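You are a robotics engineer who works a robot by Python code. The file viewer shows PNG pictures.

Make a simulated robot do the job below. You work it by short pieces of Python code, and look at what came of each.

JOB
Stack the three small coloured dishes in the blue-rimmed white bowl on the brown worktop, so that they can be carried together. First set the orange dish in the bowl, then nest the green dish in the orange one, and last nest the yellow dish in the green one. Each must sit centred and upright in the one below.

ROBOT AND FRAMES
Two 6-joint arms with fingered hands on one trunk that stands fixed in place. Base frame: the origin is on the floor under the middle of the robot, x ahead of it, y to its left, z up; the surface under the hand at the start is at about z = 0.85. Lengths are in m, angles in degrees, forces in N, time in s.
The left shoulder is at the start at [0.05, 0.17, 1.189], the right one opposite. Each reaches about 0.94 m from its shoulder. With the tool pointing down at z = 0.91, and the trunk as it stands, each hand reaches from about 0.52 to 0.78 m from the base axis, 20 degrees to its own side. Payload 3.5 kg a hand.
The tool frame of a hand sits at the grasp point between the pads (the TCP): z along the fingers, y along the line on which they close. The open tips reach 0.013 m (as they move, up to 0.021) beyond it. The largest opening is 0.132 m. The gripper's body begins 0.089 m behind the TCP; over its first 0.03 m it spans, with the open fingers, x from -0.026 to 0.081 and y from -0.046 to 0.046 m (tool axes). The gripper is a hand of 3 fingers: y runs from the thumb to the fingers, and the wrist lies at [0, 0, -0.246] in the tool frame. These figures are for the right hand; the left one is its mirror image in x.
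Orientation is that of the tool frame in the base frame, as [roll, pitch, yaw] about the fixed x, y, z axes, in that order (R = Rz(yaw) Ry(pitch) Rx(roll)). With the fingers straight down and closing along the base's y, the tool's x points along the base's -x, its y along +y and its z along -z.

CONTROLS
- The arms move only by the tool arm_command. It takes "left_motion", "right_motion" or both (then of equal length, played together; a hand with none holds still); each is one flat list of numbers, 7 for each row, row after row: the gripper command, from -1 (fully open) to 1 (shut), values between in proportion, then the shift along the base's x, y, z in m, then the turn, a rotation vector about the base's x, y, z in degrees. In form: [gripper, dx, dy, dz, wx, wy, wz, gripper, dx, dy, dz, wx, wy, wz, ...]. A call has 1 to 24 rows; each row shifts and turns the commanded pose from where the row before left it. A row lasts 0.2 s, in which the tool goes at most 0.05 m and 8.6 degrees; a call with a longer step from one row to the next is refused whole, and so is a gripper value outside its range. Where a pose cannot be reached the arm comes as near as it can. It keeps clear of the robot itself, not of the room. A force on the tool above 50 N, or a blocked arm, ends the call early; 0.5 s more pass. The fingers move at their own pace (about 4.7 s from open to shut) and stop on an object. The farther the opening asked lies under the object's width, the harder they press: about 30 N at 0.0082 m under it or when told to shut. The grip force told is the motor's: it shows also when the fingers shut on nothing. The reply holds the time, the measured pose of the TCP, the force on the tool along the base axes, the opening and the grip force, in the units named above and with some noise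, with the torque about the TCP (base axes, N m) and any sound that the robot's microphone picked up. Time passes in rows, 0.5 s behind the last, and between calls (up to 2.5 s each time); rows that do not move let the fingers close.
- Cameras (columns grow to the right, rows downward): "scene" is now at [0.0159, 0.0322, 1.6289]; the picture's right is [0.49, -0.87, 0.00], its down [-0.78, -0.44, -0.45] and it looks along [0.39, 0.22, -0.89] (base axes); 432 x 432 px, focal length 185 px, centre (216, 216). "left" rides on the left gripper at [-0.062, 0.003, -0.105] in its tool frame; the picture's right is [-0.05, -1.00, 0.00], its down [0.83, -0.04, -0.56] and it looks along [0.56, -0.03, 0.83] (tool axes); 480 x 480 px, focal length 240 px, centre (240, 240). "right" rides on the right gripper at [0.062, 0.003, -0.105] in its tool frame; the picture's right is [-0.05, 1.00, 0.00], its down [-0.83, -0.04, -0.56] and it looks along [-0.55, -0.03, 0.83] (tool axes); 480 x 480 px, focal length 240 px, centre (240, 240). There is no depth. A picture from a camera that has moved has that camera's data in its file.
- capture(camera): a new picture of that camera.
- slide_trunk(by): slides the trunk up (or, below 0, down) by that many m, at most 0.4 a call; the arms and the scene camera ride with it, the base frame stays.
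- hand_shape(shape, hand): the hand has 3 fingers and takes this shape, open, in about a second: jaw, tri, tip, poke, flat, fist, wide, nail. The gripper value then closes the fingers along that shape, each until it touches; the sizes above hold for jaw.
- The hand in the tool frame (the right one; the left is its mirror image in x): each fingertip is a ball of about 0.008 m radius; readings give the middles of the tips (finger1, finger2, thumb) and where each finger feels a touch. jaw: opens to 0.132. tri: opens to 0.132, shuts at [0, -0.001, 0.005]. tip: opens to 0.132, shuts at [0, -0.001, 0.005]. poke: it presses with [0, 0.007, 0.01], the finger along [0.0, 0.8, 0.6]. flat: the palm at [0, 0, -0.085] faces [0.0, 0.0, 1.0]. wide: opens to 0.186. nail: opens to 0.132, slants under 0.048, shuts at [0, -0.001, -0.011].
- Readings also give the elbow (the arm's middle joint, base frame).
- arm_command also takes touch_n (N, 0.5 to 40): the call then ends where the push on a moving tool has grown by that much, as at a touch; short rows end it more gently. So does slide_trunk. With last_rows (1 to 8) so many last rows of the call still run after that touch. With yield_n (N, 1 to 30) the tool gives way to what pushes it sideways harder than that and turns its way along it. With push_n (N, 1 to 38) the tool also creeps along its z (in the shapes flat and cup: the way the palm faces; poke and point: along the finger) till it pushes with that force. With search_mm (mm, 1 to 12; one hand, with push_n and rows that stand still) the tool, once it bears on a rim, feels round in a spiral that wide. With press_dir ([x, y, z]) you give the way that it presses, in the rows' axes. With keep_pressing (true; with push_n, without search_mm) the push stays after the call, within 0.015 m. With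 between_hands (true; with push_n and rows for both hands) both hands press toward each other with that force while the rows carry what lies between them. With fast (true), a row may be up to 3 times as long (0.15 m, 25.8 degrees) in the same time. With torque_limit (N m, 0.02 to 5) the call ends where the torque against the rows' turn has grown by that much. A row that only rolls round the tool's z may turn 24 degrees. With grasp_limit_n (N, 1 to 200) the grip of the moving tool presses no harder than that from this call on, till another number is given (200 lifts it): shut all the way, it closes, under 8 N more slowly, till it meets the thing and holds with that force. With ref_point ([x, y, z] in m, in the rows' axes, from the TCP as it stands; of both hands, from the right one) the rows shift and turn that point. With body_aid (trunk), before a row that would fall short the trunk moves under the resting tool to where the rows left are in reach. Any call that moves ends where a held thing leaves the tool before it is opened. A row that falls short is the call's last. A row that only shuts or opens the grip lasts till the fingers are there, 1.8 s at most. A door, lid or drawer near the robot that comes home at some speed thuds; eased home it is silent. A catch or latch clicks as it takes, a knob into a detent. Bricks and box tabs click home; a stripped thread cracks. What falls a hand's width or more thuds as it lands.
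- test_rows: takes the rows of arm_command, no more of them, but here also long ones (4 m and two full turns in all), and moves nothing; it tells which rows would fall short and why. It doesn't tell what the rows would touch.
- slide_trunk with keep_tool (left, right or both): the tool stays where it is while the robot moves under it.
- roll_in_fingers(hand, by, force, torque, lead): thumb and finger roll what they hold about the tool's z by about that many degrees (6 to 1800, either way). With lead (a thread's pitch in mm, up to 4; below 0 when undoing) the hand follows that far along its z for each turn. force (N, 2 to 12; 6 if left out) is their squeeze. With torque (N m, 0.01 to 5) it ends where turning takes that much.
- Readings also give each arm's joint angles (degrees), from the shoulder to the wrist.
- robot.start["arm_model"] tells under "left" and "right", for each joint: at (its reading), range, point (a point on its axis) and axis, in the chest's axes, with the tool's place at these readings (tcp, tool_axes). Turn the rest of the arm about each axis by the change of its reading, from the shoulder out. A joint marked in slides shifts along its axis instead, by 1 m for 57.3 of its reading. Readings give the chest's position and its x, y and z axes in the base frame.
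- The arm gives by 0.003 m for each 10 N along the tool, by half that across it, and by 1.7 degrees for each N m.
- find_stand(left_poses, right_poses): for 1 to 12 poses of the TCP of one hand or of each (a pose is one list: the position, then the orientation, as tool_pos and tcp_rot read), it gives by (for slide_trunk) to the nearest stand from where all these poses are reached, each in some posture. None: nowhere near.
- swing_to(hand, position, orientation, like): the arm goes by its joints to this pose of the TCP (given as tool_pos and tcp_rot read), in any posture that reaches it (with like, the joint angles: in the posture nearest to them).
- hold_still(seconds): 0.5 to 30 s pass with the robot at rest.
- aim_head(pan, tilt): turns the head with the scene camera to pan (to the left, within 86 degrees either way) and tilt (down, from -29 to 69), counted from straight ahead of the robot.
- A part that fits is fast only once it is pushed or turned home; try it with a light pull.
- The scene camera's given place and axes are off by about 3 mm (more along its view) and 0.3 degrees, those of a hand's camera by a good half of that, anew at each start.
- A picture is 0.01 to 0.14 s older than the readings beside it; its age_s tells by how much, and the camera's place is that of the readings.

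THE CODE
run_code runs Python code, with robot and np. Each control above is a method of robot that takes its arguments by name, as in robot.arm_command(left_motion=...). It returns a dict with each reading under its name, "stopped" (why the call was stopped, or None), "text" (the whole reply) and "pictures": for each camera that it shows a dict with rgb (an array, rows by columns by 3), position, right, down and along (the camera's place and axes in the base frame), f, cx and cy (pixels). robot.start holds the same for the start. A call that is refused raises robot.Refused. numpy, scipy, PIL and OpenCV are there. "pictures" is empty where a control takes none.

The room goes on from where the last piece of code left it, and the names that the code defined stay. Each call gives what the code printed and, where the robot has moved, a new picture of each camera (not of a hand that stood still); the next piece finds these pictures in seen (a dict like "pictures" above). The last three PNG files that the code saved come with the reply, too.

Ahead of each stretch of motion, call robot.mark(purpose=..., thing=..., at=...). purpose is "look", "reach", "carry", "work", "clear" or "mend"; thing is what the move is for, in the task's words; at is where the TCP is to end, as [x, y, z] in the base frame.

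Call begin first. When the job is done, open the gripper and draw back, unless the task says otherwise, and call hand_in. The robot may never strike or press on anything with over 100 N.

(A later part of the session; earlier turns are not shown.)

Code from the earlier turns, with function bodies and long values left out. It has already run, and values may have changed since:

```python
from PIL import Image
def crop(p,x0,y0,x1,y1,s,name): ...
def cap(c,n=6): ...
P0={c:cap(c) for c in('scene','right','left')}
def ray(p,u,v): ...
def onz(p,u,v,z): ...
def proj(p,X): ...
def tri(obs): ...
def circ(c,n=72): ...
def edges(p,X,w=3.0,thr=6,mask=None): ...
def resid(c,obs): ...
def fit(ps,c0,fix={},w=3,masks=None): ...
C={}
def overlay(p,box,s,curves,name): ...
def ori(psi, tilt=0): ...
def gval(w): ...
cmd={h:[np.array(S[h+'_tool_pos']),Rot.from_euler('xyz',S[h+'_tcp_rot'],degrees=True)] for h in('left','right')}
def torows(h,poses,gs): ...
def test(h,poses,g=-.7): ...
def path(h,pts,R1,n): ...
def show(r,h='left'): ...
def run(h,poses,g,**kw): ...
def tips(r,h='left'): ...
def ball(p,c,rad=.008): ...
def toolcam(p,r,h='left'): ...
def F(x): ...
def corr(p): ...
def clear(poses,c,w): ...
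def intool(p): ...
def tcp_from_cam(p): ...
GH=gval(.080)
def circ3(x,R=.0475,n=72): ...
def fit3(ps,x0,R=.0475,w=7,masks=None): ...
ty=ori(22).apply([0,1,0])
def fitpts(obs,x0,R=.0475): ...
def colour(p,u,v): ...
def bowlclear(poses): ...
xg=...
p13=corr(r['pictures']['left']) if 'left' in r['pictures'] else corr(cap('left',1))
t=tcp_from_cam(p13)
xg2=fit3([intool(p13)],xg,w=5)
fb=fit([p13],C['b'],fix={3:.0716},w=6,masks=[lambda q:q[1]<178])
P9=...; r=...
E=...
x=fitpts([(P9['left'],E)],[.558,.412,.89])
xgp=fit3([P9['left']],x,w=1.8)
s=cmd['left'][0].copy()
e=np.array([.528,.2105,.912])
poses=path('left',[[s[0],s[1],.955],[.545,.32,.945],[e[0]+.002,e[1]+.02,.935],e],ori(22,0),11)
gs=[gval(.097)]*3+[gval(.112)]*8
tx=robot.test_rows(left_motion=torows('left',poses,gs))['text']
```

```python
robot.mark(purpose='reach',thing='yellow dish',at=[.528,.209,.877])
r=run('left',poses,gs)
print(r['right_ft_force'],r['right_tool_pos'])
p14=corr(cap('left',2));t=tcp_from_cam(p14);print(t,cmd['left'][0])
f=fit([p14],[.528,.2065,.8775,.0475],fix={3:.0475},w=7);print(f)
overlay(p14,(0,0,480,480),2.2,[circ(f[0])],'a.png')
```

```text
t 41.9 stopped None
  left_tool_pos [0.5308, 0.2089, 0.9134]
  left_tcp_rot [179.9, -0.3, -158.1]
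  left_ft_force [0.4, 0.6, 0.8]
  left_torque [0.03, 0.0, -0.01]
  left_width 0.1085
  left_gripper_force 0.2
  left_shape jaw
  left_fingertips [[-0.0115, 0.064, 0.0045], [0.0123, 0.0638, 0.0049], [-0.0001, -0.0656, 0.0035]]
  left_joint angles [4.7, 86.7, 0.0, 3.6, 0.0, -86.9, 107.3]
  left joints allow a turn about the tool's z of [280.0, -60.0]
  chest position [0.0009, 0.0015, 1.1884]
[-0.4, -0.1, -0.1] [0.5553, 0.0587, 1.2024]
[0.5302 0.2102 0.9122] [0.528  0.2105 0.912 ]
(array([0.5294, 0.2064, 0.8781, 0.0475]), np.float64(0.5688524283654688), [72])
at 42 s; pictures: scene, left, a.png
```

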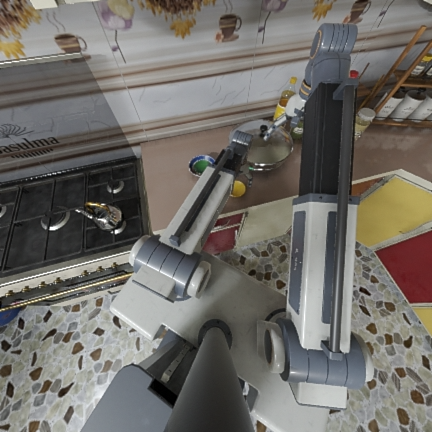

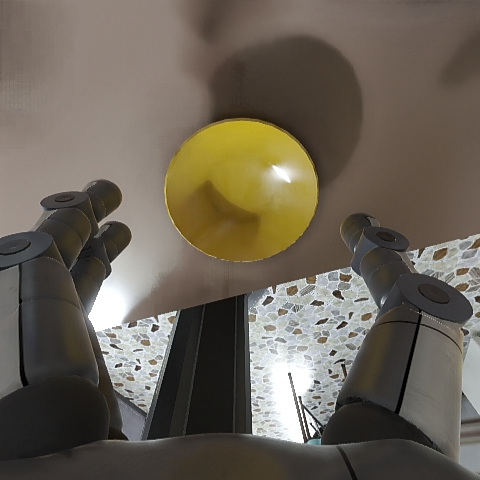

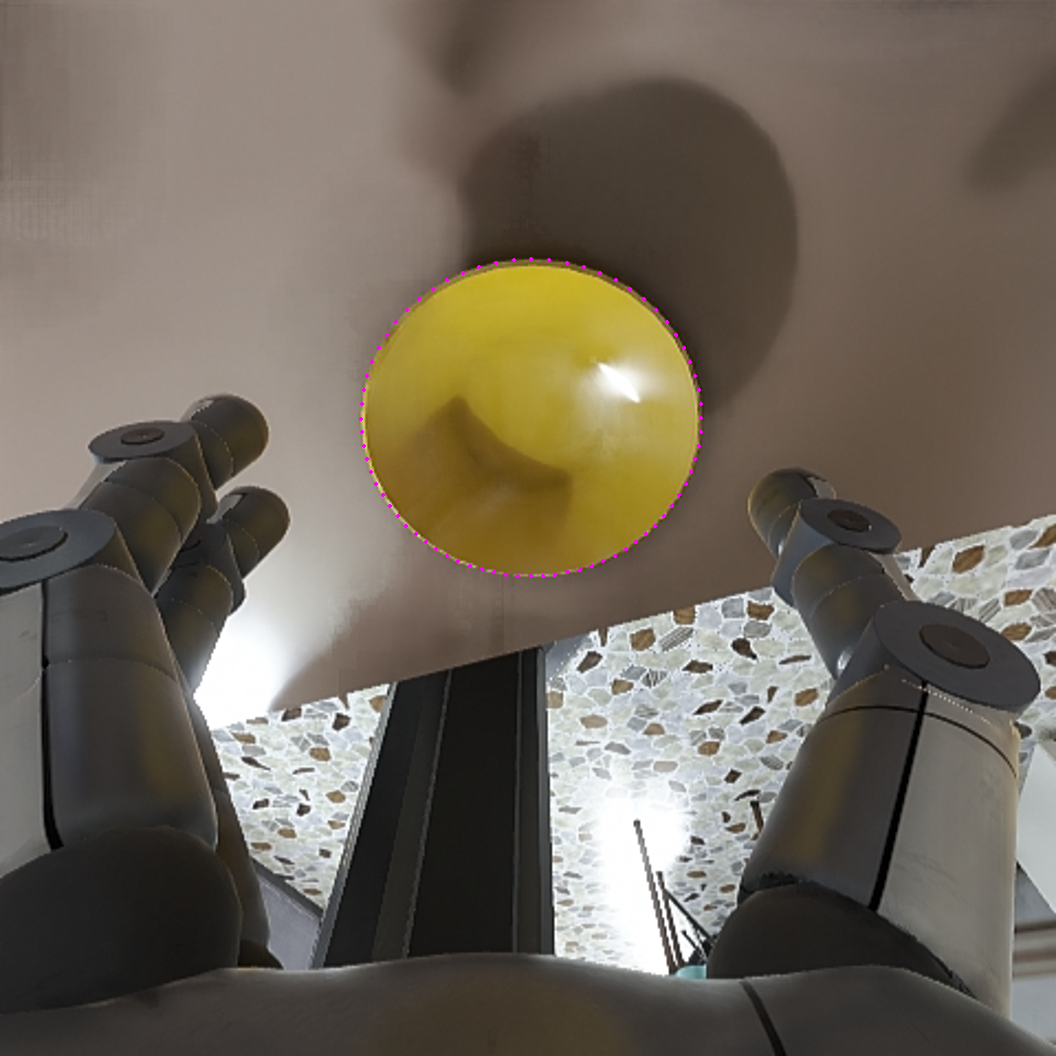

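```python
e=cmd['left'][0]+(f[0][:3]+ty*.0012+[0,0,-.0008]-t);print(e)
robot.mark(purpose='reach',thing='yellow dish',at=list(e))
r=run('left',path('left',[[e[0],e[1],.897],e],ori(22),5),gval(.112))
p15=corr(r['pictures']['left']) if 'left' in r['pictures'] else corr(cap('left',1))
xy=fit3([intool(p15)],[0,-.001,0],w=7)
cs_=[colour(p15,u,v) for u,v in[(158,215),(305,245),(238,138),(238,280)]];print(cs_)
if np.abs(xy[:3]-[0,-.001,0]).max()<.002 and all(c[1]>1.5*c[2] for c in cs_):
    r=run('left',[tuple(cmd['left'])]*3,GH,grasp_limit_n=5)
    p15=corr(cap('left',2));xy=fit3([intool(p15)],xy,w=5)
overlay(intool(p15),(40,90,440,330),3,[circ3(xy)],'a.png')
```

```text
[0.5268 0.2077 0.8771]
t 43.2 stopped None
  left_tool_pos [0.5285, 0.2066, 0.8788]
  left_tcp_rot [179.8, 0.1, -158.0]
  left_ft_force [0.9, 0.6, 0.0]
  left_torque [0.02, -0.01, 0.01]
  left_width 0.1085
  left_gripper_force 0.0
  left_shape jaw
  left_fingertips [[-0.0115, 0.064, 0.0045], [0.0123, 0.0638, 0.0049], [-0.0001, -0.0656, 0.0035]]
  left_joint angles [4.3, 82.5, 0.0, 3.6, -0.2, -82.4, 107.7]
  left joints allow a turn about the tool's z of [280.0, -60.0]
  chest position [0.0009, 0.0015, 1.1884]
centre [-0.0006 -0.0015  0.0007] tilt deg [0.6469 0.9276] rms 0.6 [120]
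[array([143.9184, 119.2041,  46.4694]), array([157.6327, 136.5102,  46.4694]), array([192.4898, 170.6735,  36.    ]), array([121.4286,  92.0816,  23.    ])]
t 44.8 stopped None
  left_tool_pos [0.5285, 0.2066, 0.8789]
  left_tcp_rot [179.8, 0.1, -158.0]
  left_ft_force [0.1, -0.8, 0.3]
  left_mean force [0.04, -0.15, 0.18]
  left_torque [0.01, 0.03, 0.01]
  left_width 0.082
  left_gripper_force 4.8
  left_shape jaw
  left_fingertips [[-0.0118, 0.0487, 0.0048], [0.0121, 0.0467, 0.0048], [-0.0007, -0.0545, 0.0041]]
  left_touch [[-0.0112, 0.044, 0.0], [0.0113, 0.0425, 0.0003], [0.0012, -0.0484, -0.0004]]
  left_joint angles [4.3, 82.5, 0.0, 3.6, -0.2, -82.4, 107.7]
  left joints allow a turn about the tool's z of [280.0, -60.0]
  chest position [0.0009, 0.0015, 1.1883]
centre [-0.0006 -0.002  -0.0005] tilt deg [0.6361 0.3065] rms 0.75 [115]
at 45 s; pictures: scene, left, a.png
```

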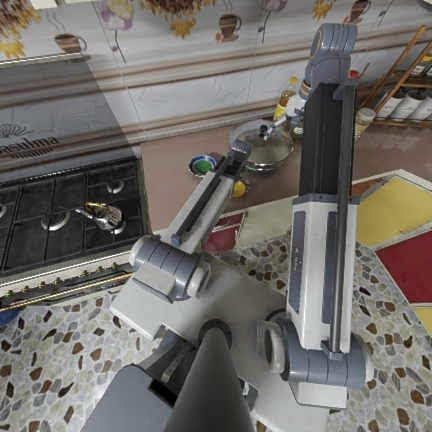

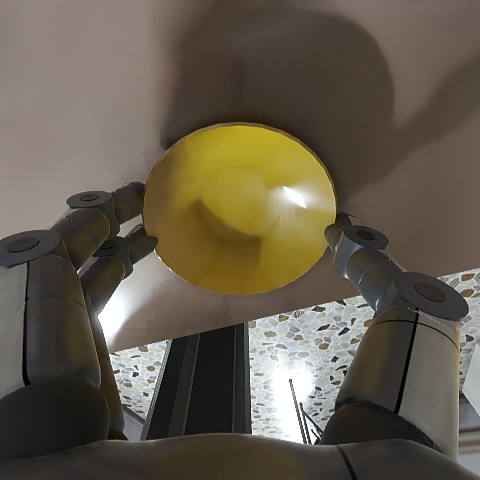

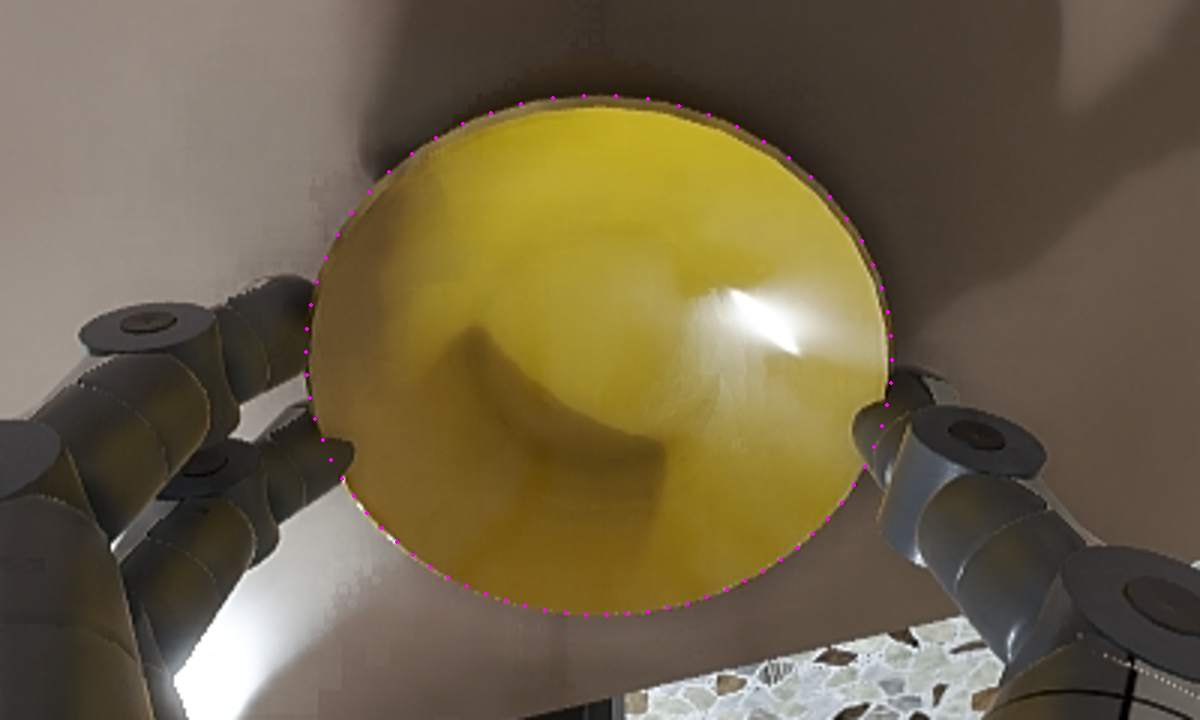

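```python
s=cmd['left'][0].copy();e=np.array([.556,.414,.935])
poses=path('left',[[s[0],s[1]+.006,.94],[.54,.30,.975],[e[0],e[1]-.006,.97],e],ori(22),15)
print(bowlclear(poses));assert bowlclear(poses)>.012
tx=robot.test_rows(left_motion=torows('left',poses,[GH]*len(poses)))['text'];print(tx);assert tx.startswith('every')
robot.mark(purpose='carry',thing='yellow dish',at=[.556,.414,.906])
r=run('left',poses,GH)
if not r['stopped']:
    p16=corr(cap('left',2));xy=fit3([intool(p16)],xy,w=6);t=tcp_from_cam(p16);print(t)
    fb=fit([p16],C['b'],fix={3:.0716},w=6,masks=[lambda q:q[1]<178 or (q[0]>300 and q[1]<205)]);print(fb)
    overlay(p16,(0,0,480,480),2.2,[circ(fb[0])],'a.png')
```

```text
0.02718668219128828
every row is in reach
left fingertips at the last pose, as now bent (base frame): [[0.551, 0.463, 0.93], [0.53, 0.452, 0.93], [0.579, 0.362, 0.931]]
t 48.2 stopped None
  left_tool_pos [0.559, 0.4126, 0.9359]
  left_tcp_rot [179.9, 0.1, -158.0]
  left_ft_force [0.3, -0.3, -1.4]
  left_torque [-0.02, 0.01, 0.01]
  left_width 0.0819
  left_gripper_force 5.2
  left_shape jaw
  left_fingertips [[-0.0118, 0.0487, 0.0048], [0.0121, 0.0467, 0.0048], [-0.0007, -0.0545, 0.0041]]
  left_touch [[-0.0127, 0.0442, -0.0002], [0.0113, 0.0427, -0.0001], [0.0008, -0.0477, 0.0007]]
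  left_joint angles [25.5, 89.5, 0.0, 8.1, -0.1, -89.3, 86.5]
  left joints allow a turn about the tool's z of [250.0, -80.0]
  chest position [0.001, 0.0018, 1.1883]
centre [-0.0006 -0.0022 -0.0004] tilt deg [0.0194 0.5321] rms 0.75 [116]
[0.5573 0.4133 0.9348]
(array([0.5585, 0.4121, 0.8998, 0.0716]), np.float64(0.5383755690479392), [34])
at 48 s; pictures: scene, left, a.png
```

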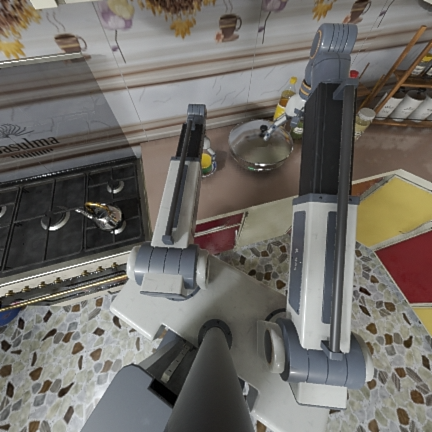

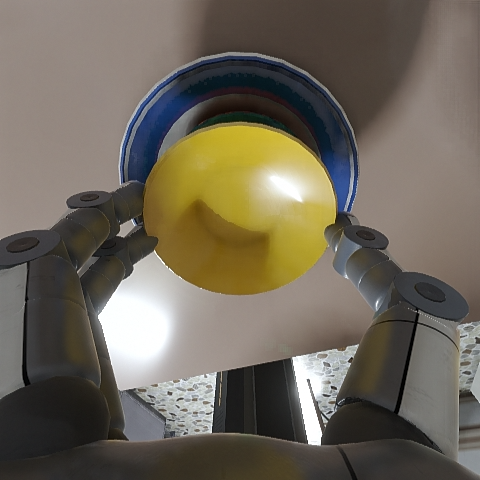

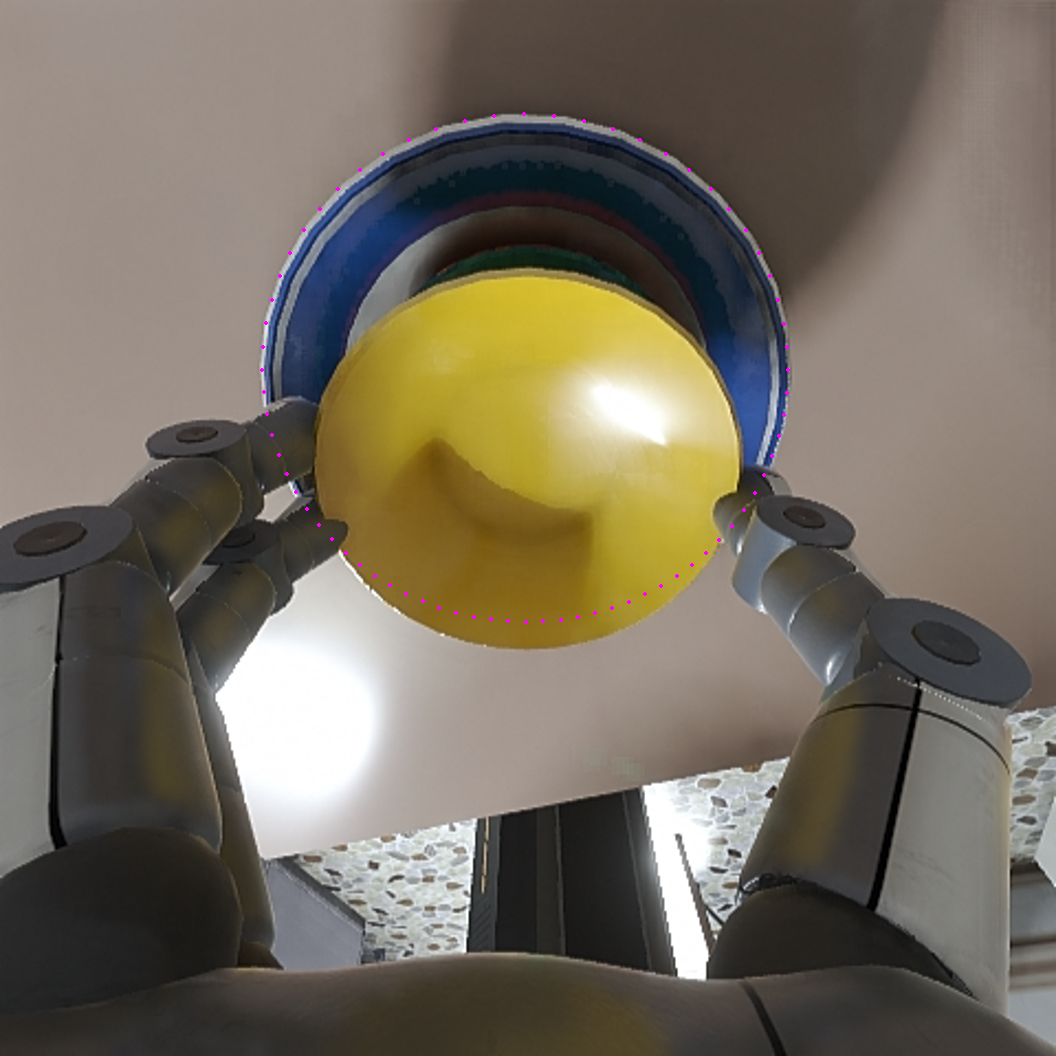

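```python
e=np.array([.5557,.4137,.9075])
robot.mark(purpose='carry',thing='yellow dish',at=list(e))
r=run('left',path('left',[e],ori(22),5),GH,touch_n=2.5)
p17=corr(r['pictures']['left']) if 'left' in r['pictures'] else corr(cap('left',1))
t=tcp_from_cam(p17);print(t)
xy2=fit3([intool(p17)],xy,w=5)
if r['stopped']: cmd['left']=[np.array([e[0],e[1],t[2]]),ori(22)]
fb=fit([p17],C['b'],fix={3:.0716},w=6,masks=[lambda q:q[1]<178]);print(fb)
if t[2]<.911 and np.abs(xy2[:3]-xy[:3]).max()<.002 and fb[1]<1.2 and fb[2][0]>22 and np.linalg.norm(fb[0][:2]-C['b'][:2])<.004:
    s=cmd['left'][0].copy();dz=.912-s[2]
    robot.mark(purpose='clear',thing='yellow dish',at=list(s+[0,0,dz]))
    poses=[(s+ty*a+[0,0,b*dz],ori(22)) for a,b in[(-.0004,.1),(-.0008,.35),(-.0012,.7),(-.0015,1),(-.0015,1)]]
    r=run('left',poses,[gval(w) for w in(.085,.089,.093,.097,.097)])
    P10={c:cap(c,2) for c in('right','left')};P10['left']=corr(P10['left'])
    crop(P10['left'],80,20,400,320,3.5,'a.png');crop(P10['right'],400,50,480,180,8,'b.png')
```

```text
t 49.9 stopped None
  left_tool_pos [0.5569, 0.4129, 0.9086]
  left_tcp_rot [179.9, 0.1, -158.0]
  left_ft_force [0.6, 0.8, -0.5]
  left_torque [-0.01, 0.01, 0.01]
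  left_width 0.0819
  left_gripper_force 5.4
  left_shape jaw
  left_fingertips [[-0.0118, 0.0487, 0.0048], [0.0121, 0.0467, 0.0048], [-0.0007, -0.0545, 0.0041]]
  left_touch [[-0.0123, 0.0441, 0.0001], [0.0118, 0.0426, -0.0002], [0.0007, -0.0484, -0.0006]]
  left_joint angles [25.5, 86.7, 0.0, 8.1, -0.1, -86.5, 86.5]
  left joints allow a turn about the tool's z of [250.0, -80.0]
  chest position [0.001, 0.0019, 1.1883]
[0.5567 0.4134 0.9075]
centre [-0.0006 -0.0022 -0.0009] tilt deg [-0.1975  0.5622] rms 0.72 [117]
(array([0.5583, 0.4117, 0.9008, 0.0716]), np.float64(0.48639041248634324), [29])
t 51.4 stopped None
  left_tool_pos [0.5584, 0.4114, 0.9126]
  left_tcp_rot [179.9, 0.1, -158.0]
  left_ft_force [0.2, 0.4, 1.0]
  left_torque [-0.02, -0.01, 0.04]
  left_width 0.0965
  left_gripper_force 0.0
  left_shape jaw
  left_fingertips [[-0.0119, 0.056, 0.0053], [0.0126, 0.0549, 0.0051], [-0.0005, -0.0601, 0.004]]
  left_touch [None, [0.0165, 0.0583, 0.0139], [-0.005, -0.0657, 0.0126]]
  left_joint angles [25.4, 87.1, 0.0, 8.1, -0.1, -86.9, 86.6]
  left joints allow a turn about the tool's z of [250.0, -80.0]
  chest position [0.0008, 0.0018, 1.1884]
at 51 s; pictures: scene, left, a.png, b.png
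```

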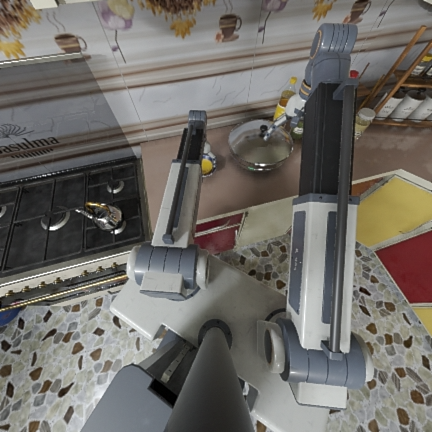

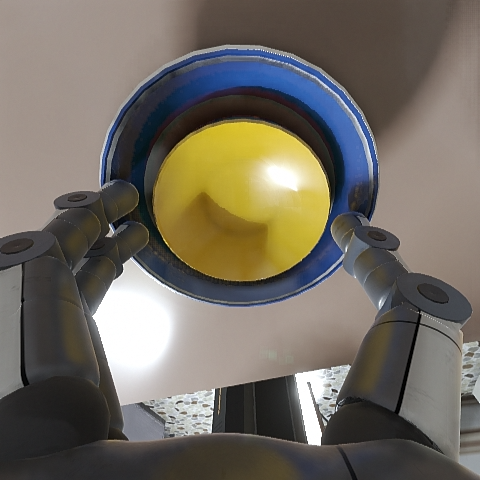

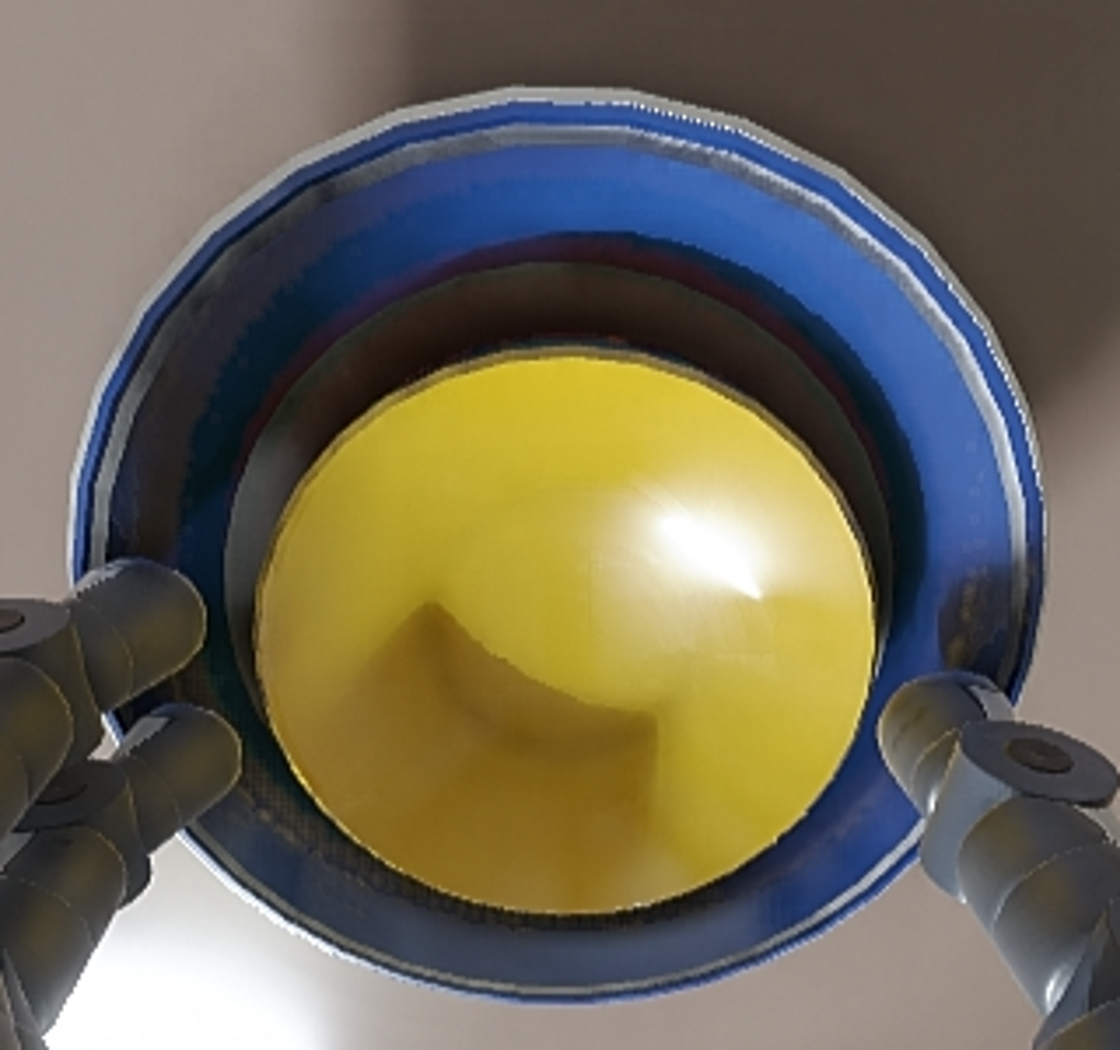

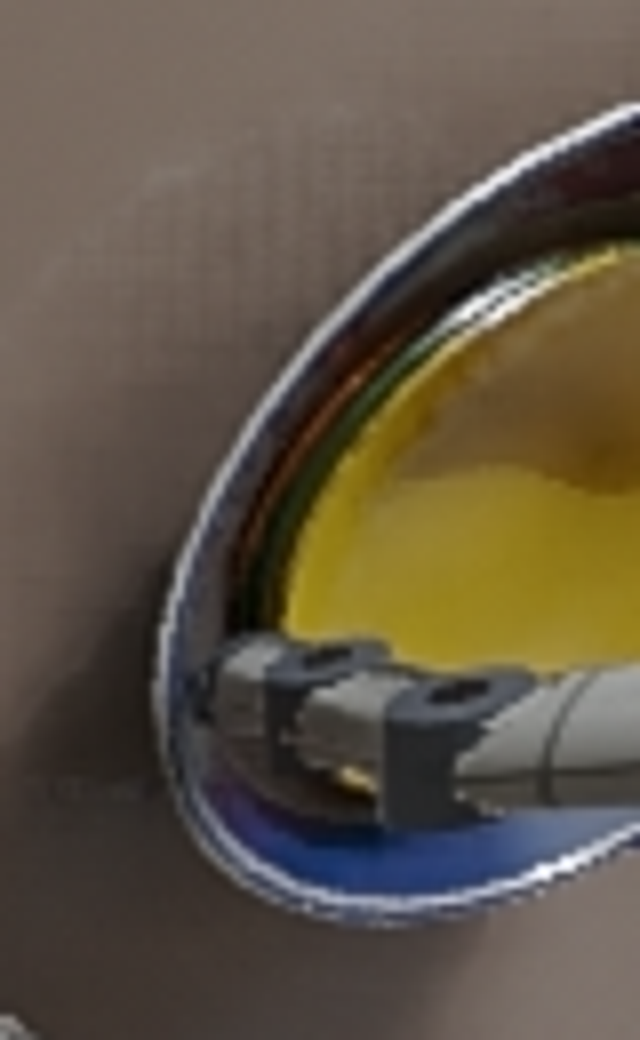

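```python
s=cmd['left'][0].copy();e=np.array([.52,.485,1.05])
robot.mark(purpose='clear',thing='stack of dishes in the bowl',at=list(e))
r=run('left',path('left',[[s[0],s[1],1.02],e],ori(22),9),[gval(.097)]*2+[-1]*7)
PF={c:cap(c,3) for c in('scene','right','left')};PF['left']=corr(PF['left'])
xb=fit3([PF['left']],[.558,.411,.9],R=.0716,w=3)
xy=fit3([PF['left']],[.558,.41,.898],w=2.5)
xb2=fit3([PF['left'],PF['right']],xb,R=.0716,w=2)
overlay(PF['left'],(200,50,400,250),5,[circ3(xy),circ3(xb,.0716)],'a.png')
crop(PF['right'],400,50,480,180,8,'b.png')
Image.fromarray(np.hstack([P0['scene']['rgb'],PF['scene']['rgb']]).astype(np.uint8)).resize((1728,864),Image.BICUBIC).save('c.png')
```

```text
t 53.5 stopped None
  left_tool_pos [0.5224, 0.4838, 1.051]
  left_tcp_rot [179.9, 0.2, -158.0]
  left_ft_force [0.2, -0.1, 0.4]
  left_torque [-0.01, 0.05, 0.01]
  left_width 0.1319
  left_gripper_force 0.1
  left_shape jaw
  left_fingertips [[-0.0119, 0.074, 0.0056], [0.0125, 0.075, 0.0052], [-0.0004, -0.0754, 0.004]]
  left_joint angles [33.6, 101.0, 0.0, 8.9, 0.0, -100.8, 78.4]
  left joints allow a turn about the tool's z of [250.0, -90.0]
  chest position [0.0008, 0.0019, 1.1884]
centre [0.5579 0.4118 0.9035] tilt deg [ 1.1714 -0.0269] rms 0.5 [120]
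centre [0.5573 0.4106 0.9013] tilt deg [-1.8593  0.8786] rms 0.61 [120]
centre [0.5584 0.4109 0.9003] tilt deg [-0.1217  0.8253] rms 0.7 [120, 66]
at 54 s; pictures: scene, left, a.png, b.png, c.png
```

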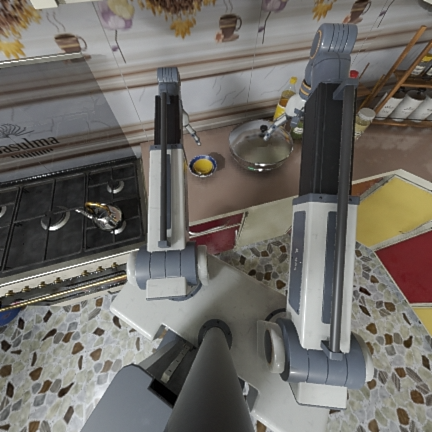

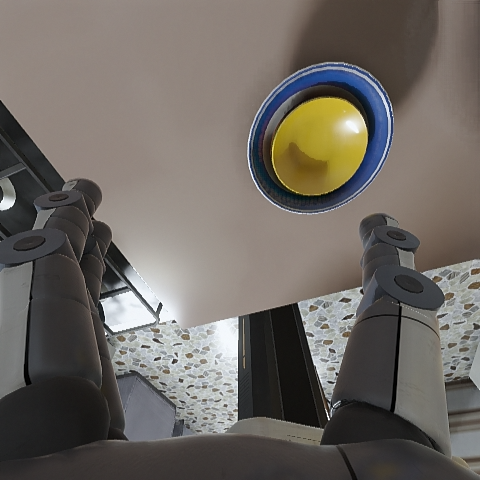

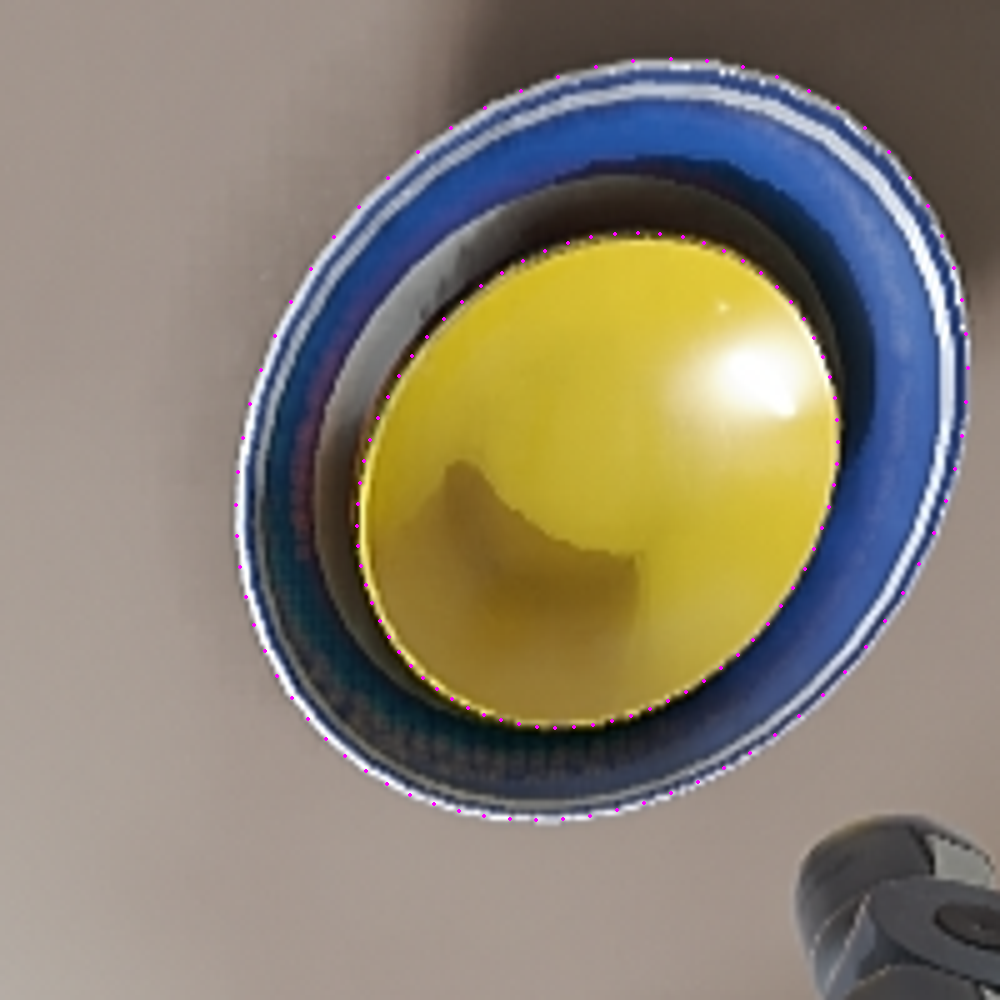

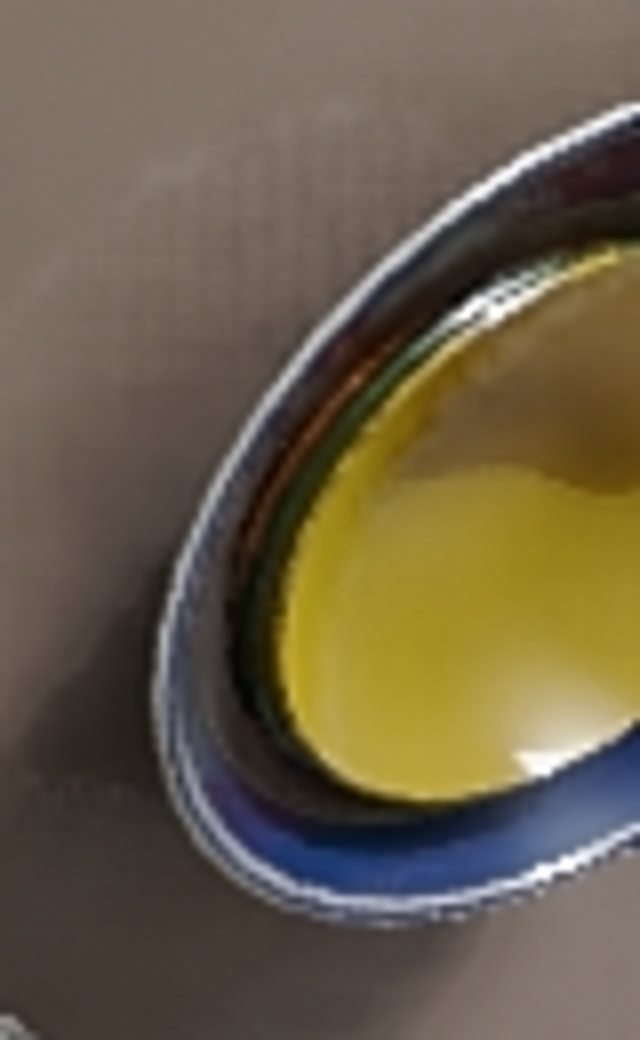

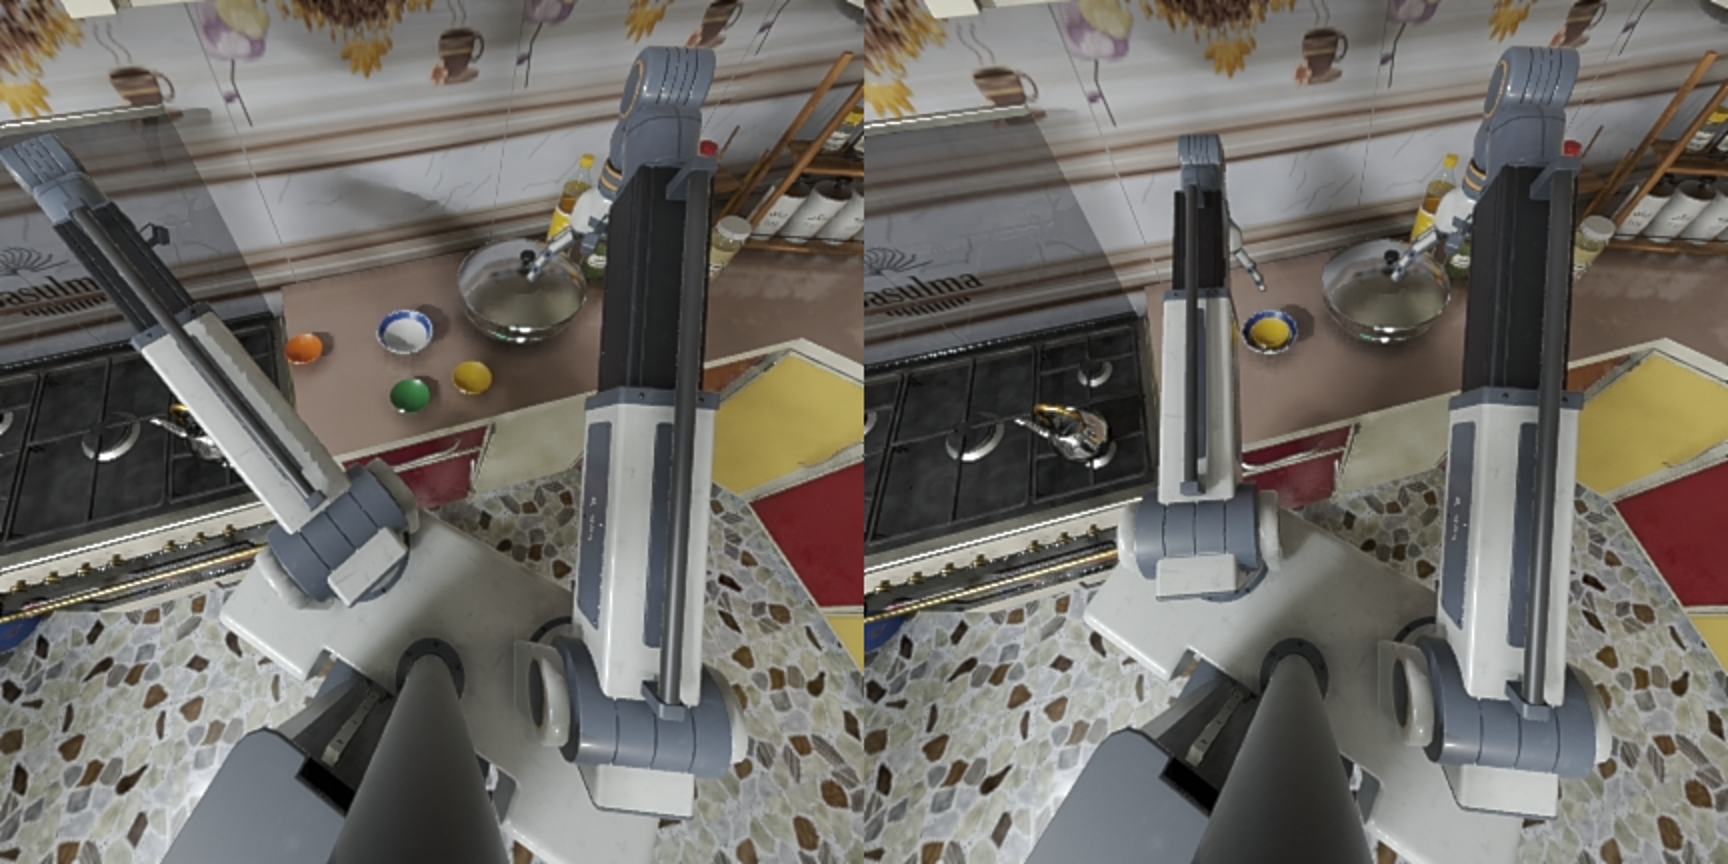

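Request:
hand_in()

```text
Handed in.
```

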